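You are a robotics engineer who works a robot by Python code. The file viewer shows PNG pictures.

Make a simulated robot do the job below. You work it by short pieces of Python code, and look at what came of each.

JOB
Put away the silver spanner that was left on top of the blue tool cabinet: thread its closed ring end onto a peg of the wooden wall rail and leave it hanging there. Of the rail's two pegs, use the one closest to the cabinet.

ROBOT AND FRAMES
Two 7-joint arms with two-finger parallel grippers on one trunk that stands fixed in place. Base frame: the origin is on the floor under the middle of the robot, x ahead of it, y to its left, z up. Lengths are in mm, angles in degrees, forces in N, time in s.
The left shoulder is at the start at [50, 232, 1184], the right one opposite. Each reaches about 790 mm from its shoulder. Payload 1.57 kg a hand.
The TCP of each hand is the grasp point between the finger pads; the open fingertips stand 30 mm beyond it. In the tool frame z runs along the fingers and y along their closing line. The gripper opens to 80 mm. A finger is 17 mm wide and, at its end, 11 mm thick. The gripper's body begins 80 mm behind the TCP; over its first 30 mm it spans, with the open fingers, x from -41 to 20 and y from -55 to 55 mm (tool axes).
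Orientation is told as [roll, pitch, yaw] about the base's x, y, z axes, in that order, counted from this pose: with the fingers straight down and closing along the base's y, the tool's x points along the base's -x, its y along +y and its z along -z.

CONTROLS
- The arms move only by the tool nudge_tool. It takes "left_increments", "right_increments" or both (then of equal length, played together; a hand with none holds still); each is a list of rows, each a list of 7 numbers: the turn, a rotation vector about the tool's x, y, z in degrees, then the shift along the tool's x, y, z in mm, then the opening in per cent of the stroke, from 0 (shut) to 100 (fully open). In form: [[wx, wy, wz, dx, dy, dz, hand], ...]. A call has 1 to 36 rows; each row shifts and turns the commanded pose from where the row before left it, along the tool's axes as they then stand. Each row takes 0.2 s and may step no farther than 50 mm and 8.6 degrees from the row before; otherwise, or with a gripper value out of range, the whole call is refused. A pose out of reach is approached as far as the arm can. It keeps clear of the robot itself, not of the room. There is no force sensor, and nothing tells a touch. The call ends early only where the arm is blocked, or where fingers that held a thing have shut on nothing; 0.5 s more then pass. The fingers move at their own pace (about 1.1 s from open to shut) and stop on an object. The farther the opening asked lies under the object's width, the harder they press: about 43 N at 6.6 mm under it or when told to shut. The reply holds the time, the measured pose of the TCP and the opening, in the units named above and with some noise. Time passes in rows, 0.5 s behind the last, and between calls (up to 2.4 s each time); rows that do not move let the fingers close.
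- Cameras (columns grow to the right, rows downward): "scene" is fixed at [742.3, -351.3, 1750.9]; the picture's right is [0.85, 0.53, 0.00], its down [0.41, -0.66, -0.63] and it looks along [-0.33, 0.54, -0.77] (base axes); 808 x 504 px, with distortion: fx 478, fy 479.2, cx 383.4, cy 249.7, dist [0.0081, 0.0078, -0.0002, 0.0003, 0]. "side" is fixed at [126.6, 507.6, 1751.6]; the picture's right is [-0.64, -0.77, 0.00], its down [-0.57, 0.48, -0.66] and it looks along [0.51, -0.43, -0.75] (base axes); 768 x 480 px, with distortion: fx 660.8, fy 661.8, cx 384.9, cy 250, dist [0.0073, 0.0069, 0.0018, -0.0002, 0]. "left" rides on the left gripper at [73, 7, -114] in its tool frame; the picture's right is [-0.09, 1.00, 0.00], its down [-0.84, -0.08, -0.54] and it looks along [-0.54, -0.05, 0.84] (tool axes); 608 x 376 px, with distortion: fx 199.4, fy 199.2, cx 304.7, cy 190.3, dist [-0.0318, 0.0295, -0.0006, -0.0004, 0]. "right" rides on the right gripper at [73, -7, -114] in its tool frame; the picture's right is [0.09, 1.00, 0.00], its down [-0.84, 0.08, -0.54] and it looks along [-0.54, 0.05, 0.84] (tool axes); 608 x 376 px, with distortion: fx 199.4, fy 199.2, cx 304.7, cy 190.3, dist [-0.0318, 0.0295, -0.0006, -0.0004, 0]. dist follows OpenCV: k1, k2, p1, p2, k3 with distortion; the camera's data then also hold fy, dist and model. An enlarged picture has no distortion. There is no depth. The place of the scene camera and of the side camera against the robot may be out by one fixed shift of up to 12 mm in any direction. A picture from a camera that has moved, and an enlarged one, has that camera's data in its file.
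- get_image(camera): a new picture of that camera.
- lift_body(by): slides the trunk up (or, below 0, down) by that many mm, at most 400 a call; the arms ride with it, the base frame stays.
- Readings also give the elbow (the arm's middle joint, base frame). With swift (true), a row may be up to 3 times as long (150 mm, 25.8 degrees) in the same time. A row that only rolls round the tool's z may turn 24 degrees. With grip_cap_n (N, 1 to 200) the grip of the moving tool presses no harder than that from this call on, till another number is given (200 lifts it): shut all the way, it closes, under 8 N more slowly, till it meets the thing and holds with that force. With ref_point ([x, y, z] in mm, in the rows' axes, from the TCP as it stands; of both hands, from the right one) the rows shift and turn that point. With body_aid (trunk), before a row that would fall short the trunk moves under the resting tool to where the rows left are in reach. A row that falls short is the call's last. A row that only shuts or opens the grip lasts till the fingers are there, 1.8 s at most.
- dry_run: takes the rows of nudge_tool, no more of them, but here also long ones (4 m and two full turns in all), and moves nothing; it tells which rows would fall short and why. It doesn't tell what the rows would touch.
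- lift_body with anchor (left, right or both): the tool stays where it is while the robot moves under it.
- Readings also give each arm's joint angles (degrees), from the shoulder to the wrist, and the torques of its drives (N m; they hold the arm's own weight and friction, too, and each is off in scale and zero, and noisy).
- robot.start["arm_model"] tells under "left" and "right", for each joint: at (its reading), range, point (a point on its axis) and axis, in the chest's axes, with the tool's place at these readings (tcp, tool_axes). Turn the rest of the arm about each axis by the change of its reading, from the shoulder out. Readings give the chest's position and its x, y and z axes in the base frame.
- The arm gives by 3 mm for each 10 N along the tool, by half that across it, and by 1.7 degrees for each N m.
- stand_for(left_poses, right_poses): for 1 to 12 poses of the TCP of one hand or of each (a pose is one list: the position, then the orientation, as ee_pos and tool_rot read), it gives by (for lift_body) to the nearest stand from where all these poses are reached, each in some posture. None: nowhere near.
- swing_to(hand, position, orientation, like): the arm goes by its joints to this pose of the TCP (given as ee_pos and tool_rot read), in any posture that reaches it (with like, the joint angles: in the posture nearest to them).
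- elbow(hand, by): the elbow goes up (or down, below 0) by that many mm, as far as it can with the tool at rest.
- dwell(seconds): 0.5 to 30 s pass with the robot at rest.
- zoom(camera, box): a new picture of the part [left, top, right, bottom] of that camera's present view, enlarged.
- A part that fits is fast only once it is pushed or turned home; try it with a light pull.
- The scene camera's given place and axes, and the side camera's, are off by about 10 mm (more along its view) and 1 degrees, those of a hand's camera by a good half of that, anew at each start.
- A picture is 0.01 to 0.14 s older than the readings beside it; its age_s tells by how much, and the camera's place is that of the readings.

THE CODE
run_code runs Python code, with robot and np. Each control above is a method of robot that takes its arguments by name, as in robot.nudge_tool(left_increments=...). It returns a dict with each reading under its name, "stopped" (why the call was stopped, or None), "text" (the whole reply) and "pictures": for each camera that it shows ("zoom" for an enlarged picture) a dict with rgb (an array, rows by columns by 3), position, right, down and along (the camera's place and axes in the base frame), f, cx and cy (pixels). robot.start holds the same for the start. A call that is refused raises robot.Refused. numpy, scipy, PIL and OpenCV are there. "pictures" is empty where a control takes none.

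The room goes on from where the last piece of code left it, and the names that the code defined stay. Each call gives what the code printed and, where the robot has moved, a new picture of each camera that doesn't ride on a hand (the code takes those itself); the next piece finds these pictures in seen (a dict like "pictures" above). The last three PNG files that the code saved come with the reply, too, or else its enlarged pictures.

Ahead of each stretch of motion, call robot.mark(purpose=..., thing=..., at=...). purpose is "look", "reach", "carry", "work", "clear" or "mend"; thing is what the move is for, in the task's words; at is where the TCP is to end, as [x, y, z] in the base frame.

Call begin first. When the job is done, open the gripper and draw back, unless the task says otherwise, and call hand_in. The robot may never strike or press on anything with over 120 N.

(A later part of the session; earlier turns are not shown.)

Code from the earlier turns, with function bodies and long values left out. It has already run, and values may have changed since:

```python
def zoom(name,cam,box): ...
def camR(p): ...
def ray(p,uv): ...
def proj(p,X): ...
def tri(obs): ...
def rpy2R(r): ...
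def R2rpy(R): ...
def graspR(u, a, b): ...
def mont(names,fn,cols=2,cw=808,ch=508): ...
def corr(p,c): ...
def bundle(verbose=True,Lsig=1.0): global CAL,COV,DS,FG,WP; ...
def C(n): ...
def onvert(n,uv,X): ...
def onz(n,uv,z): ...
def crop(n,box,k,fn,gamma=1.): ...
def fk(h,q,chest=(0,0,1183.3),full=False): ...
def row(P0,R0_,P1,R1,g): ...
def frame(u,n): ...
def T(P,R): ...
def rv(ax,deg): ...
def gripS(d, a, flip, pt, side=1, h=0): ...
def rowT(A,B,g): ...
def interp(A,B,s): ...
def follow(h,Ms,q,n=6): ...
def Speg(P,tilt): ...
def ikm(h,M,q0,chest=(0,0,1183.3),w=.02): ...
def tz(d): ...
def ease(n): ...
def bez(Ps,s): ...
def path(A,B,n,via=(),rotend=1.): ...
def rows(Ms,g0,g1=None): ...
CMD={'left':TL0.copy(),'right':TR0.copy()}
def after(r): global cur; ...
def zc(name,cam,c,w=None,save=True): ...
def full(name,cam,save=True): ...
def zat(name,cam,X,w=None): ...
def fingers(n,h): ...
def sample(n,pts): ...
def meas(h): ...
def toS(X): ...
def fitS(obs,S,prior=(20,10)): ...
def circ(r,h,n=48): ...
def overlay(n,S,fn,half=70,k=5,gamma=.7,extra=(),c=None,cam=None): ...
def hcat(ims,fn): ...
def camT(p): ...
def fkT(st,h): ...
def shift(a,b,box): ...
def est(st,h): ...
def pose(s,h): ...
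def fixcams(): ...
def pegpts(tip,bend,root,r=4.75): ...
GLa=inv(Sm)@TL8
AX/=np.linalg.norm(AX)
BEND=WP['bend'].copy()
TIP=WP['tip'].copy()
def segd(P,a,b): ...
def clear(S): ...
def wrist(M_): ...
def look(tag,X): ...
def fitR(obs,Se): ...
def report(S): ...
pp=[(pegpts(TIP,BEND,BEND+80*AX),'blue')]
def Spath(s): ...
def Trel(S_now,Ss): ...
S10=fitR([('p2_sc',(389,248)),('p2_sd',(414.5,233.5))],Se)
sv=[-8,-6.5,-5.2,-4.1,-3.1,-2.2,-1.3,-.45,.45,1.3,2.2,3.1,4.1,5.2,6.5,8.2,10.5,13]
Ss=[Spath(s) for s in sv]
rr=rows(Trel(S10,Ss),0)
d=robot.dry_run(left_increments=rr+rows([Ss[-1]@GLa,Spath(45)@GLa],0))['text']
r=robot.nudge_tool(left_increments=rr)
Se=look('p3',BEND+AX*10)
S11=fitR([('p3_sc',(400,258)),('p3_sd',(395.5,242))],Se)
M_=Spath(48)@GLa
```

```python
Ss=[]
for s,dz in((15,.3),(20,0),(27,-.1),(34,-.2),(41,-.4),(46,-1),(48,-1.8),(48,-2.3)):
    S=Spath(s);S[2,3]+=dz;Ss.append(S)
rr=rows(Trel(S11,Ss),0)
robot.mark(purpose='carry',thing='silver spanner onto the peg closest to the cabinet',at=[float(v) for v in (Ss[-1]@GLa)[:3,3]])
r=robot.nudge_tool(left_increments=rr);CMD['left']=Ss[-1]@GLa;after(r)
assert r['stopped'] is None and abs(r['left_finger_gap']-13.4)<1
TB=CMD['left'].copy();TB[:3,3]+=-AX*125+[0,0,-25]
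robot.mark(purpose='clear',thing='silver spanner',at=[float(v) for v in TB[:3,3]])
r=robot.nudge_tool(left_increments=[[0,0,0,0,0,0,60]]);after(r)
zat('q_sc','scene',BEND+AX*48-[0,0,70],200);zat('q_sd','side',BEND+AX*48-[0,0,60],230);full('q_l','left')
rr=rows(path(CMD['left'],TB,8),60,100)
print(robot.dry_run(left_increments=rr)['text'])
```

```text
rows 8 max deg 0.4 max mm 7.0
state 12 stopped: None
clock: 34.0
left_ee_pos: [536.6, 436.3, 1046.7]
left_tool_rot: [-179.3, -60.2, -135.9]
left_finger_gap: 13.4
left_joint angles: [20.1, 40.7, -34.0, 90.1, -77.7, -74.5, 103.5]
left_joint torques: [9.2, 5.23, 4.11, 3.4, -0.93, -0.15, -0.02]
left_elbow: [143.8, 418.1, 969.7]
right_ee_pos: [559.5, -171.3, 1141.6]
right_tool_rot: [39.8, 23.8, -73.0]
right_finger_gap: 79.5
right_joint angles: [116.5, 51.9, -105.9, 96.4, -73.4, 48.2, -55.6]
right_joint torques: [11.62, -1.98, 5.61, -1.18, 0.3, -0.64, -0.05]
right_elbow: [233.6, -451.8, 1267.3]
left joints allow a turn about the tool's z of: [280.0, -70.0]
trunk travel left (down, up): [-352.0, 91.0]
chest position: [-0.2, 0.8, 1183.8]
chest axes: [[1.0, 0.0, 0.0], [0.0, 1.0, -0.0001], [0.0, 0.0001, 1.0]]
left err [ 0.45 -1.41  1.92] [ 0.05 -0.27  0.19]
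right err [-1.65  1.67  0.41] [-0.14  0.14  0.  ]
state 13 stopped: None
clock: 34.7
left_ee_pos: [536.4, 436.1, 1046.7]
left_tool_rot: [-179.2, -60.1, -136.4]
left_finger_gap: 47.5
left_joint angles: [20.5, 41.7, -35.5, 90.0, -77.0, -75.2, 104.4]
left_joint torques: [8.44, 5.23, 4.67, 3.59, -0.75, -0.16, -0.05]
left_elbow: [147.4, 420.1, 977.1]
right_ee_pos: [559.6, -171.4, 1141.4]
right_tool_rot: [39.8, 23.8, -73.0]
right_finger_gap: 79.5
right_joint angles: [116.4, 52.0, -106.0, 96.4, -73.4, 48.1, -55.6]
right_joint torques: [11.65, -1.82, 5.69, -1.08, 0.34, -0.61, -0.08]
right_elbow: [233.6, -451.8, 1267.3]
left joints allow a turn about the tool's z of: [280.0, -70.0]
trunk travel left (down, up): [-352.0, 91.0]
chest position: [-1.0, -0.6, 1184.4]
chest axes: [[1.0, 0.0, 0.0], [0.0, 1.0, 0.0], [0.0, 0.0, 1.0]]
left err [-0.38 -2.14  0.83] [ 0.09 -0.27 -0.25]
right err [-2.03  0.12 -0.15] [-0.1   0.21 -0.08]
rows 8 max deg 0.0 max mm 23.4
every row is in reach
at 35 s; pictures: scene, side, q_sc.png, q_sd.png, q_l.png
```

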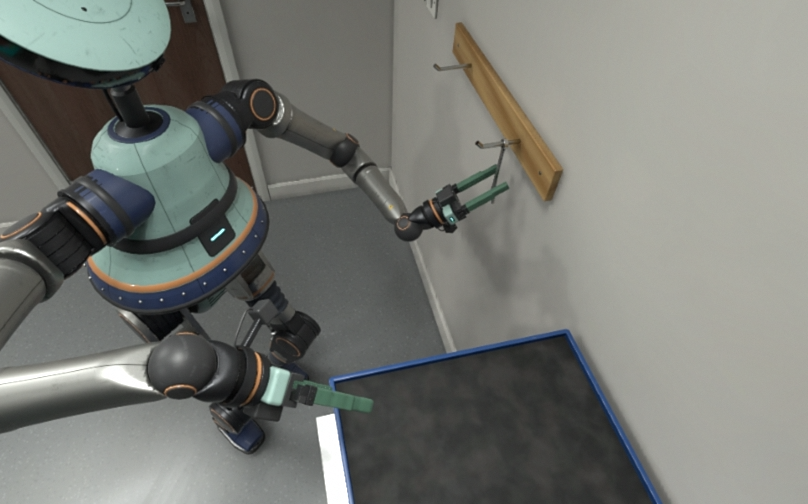

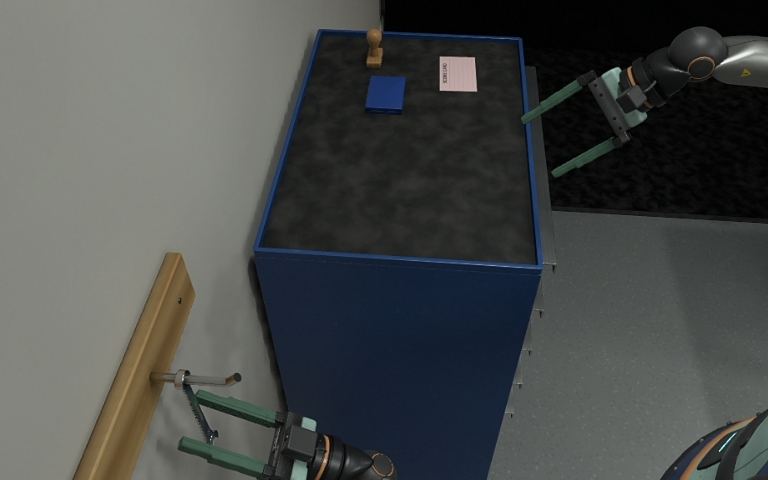

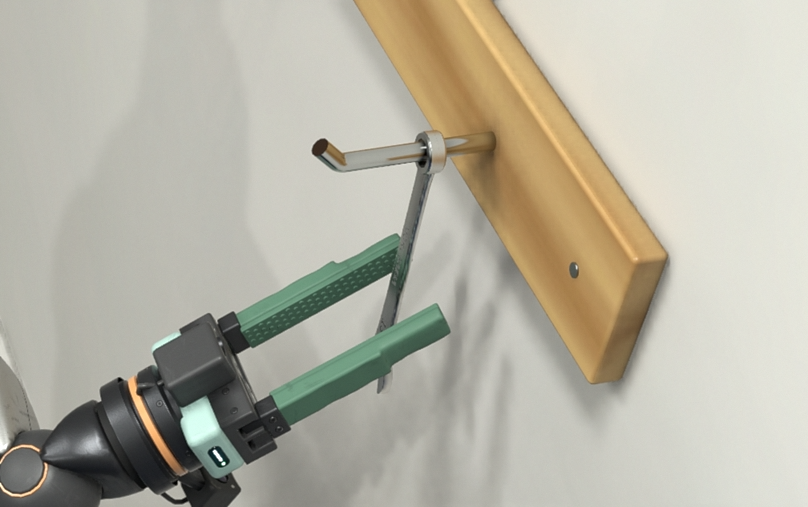

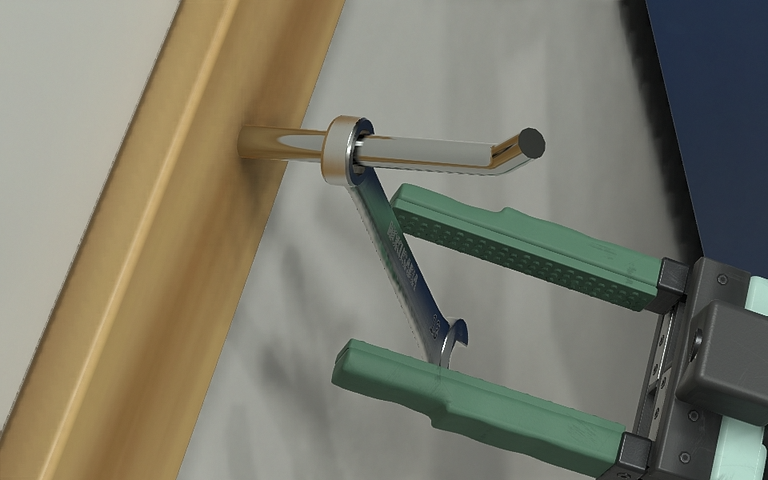

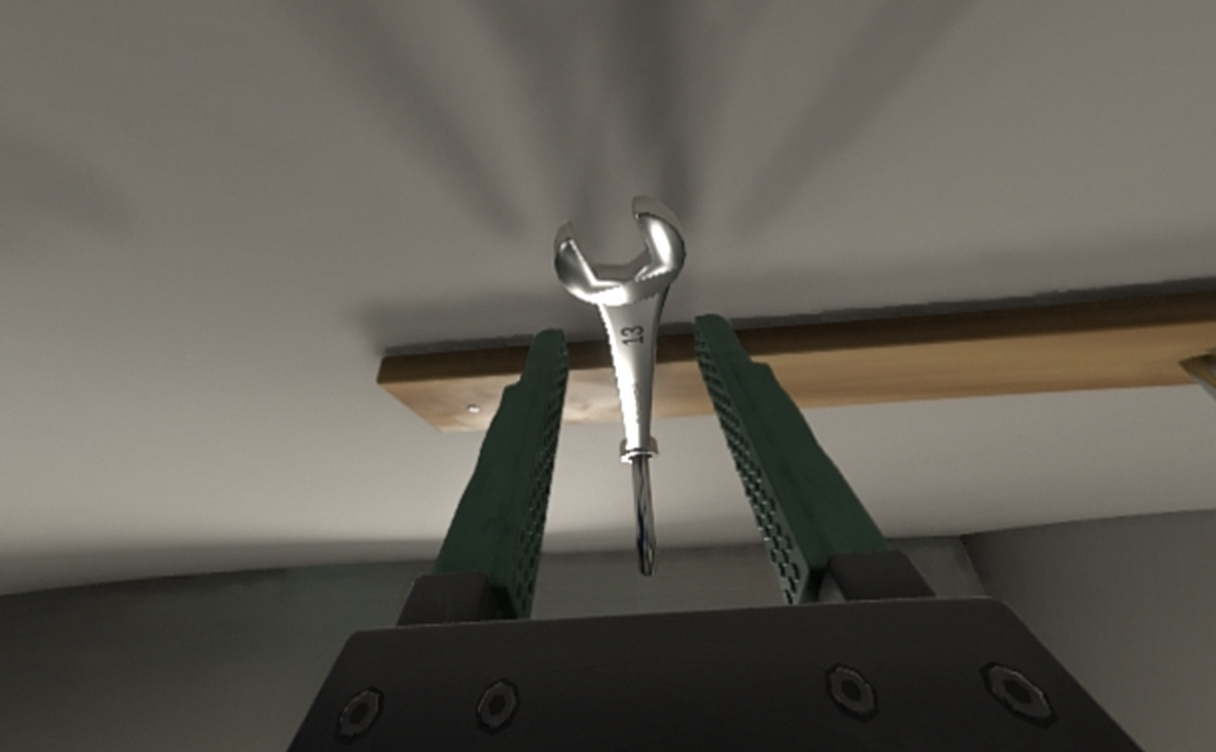

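```python
r=robot.nudge_tool(left_increments=rr);CMD['left']=TB;after(r)
zat('e_sc','scene',BEND+AX*48-[0,0,70],200);zat('e_sd','side',BEND+AX*48-[0,0,60],230);full('e_l','left')
```

```text
state 14 stopped: None
clock: 36.7
left_ee_pos: [448.4, 350.9, 1020.5]
left_tool_rot: [180.0, -60.4, -135.7]
left_finger_gap: 79.4
left_joint angles: [7.6, 37.9, -40.0, 106.8, -86.2, -87.9, 94.6]
left_joint torques: [6.09, 3.69, 3.49, 3.77, -0.9, -0.08, 0.02]
left_elbow: [97.4, 402.0, 948.0]
right_ee_pos: [559.5, -171.3, 1141.6]
right_tool_rot: [39.8, 23.8, -73.0]
right_finger_gap: 79.5
right_joint angles: [116.4, 52.0, -106.0, 96.4, -73.4, 48.1, -55.6]
right_joint torques: [12.08, -2.11, 5.62, -1.06, 0.27, -0.64, 0.0]
right_elbow: [233.6, -451.8, 1267.3]
left joints allow a turn about the tool's z of: [270.0, -70.0]
trunk travel left (down, up): [-352.0, 91.0]
chest position: [-1.0, -0.6, 1184.4]
chest axes: [[1.0, 0.0, 0.0], [0.0, 1.0, 0.0], [0.0, 0.0, 1.0]]
left err [-0.41  0.15  0.32] [ 0.1   0.18 -0.2 ]
right err [-2.06  0.15 -0.09] [-0.1   0.21 -0.08]
at 37 s; pictures: scene, side, e_sc.png, e_sd.png, e_l.png
```

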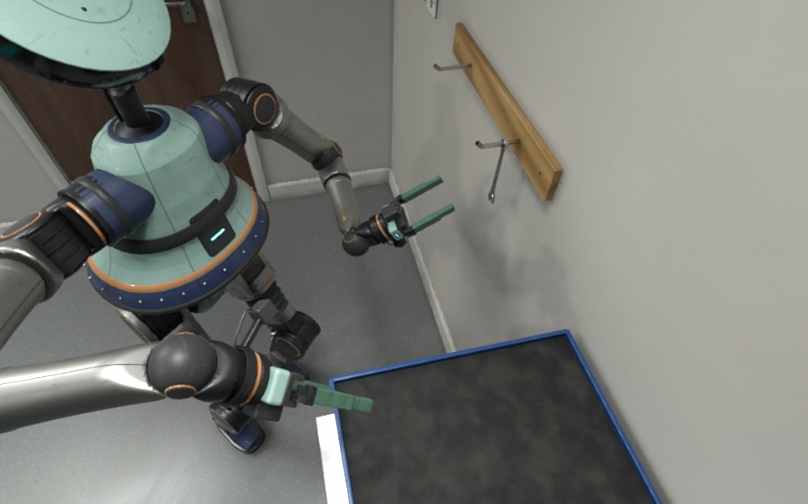

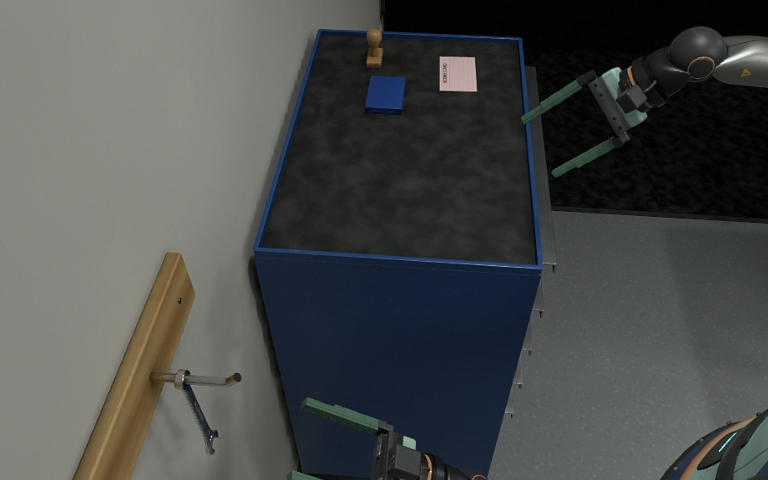

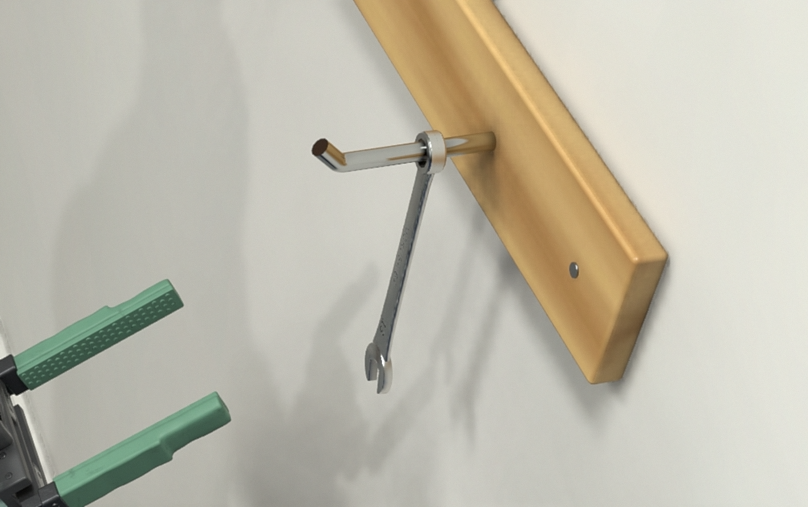

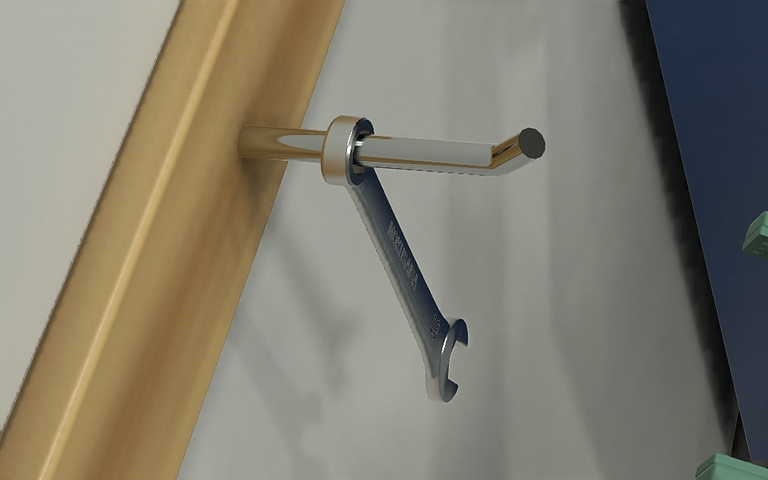

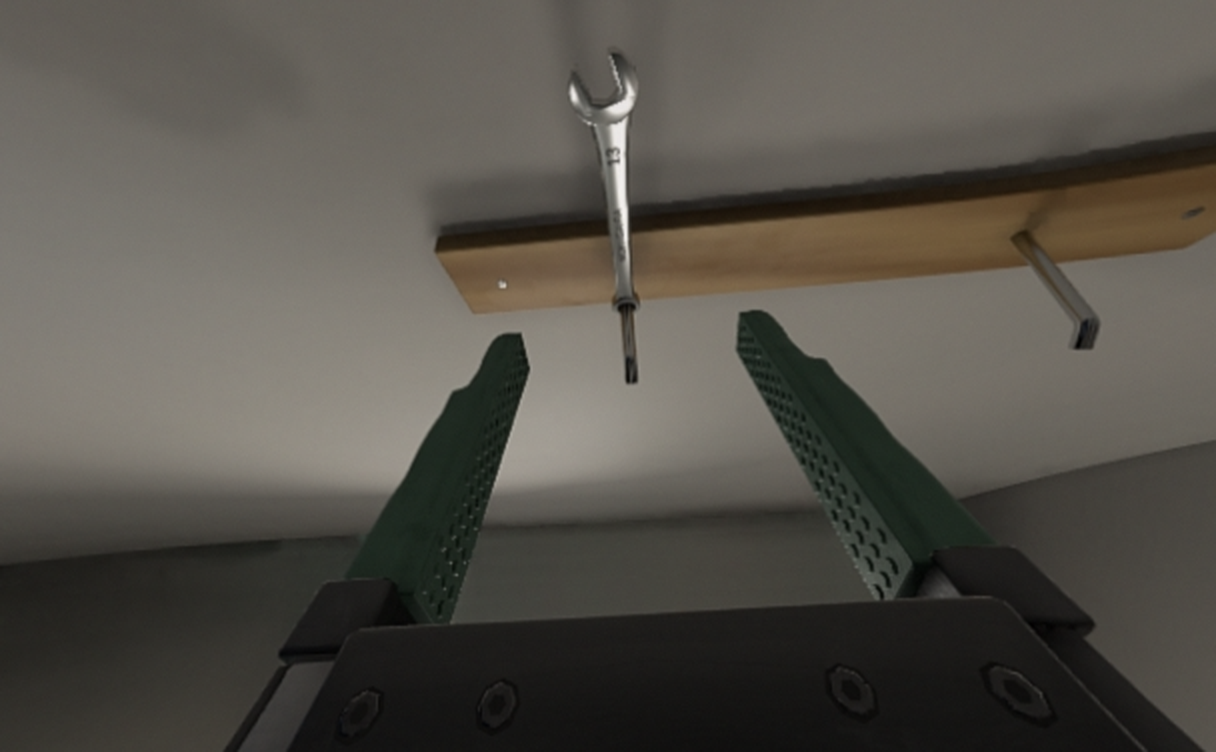

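Request:
hand_in()

```text
Handed in.
```

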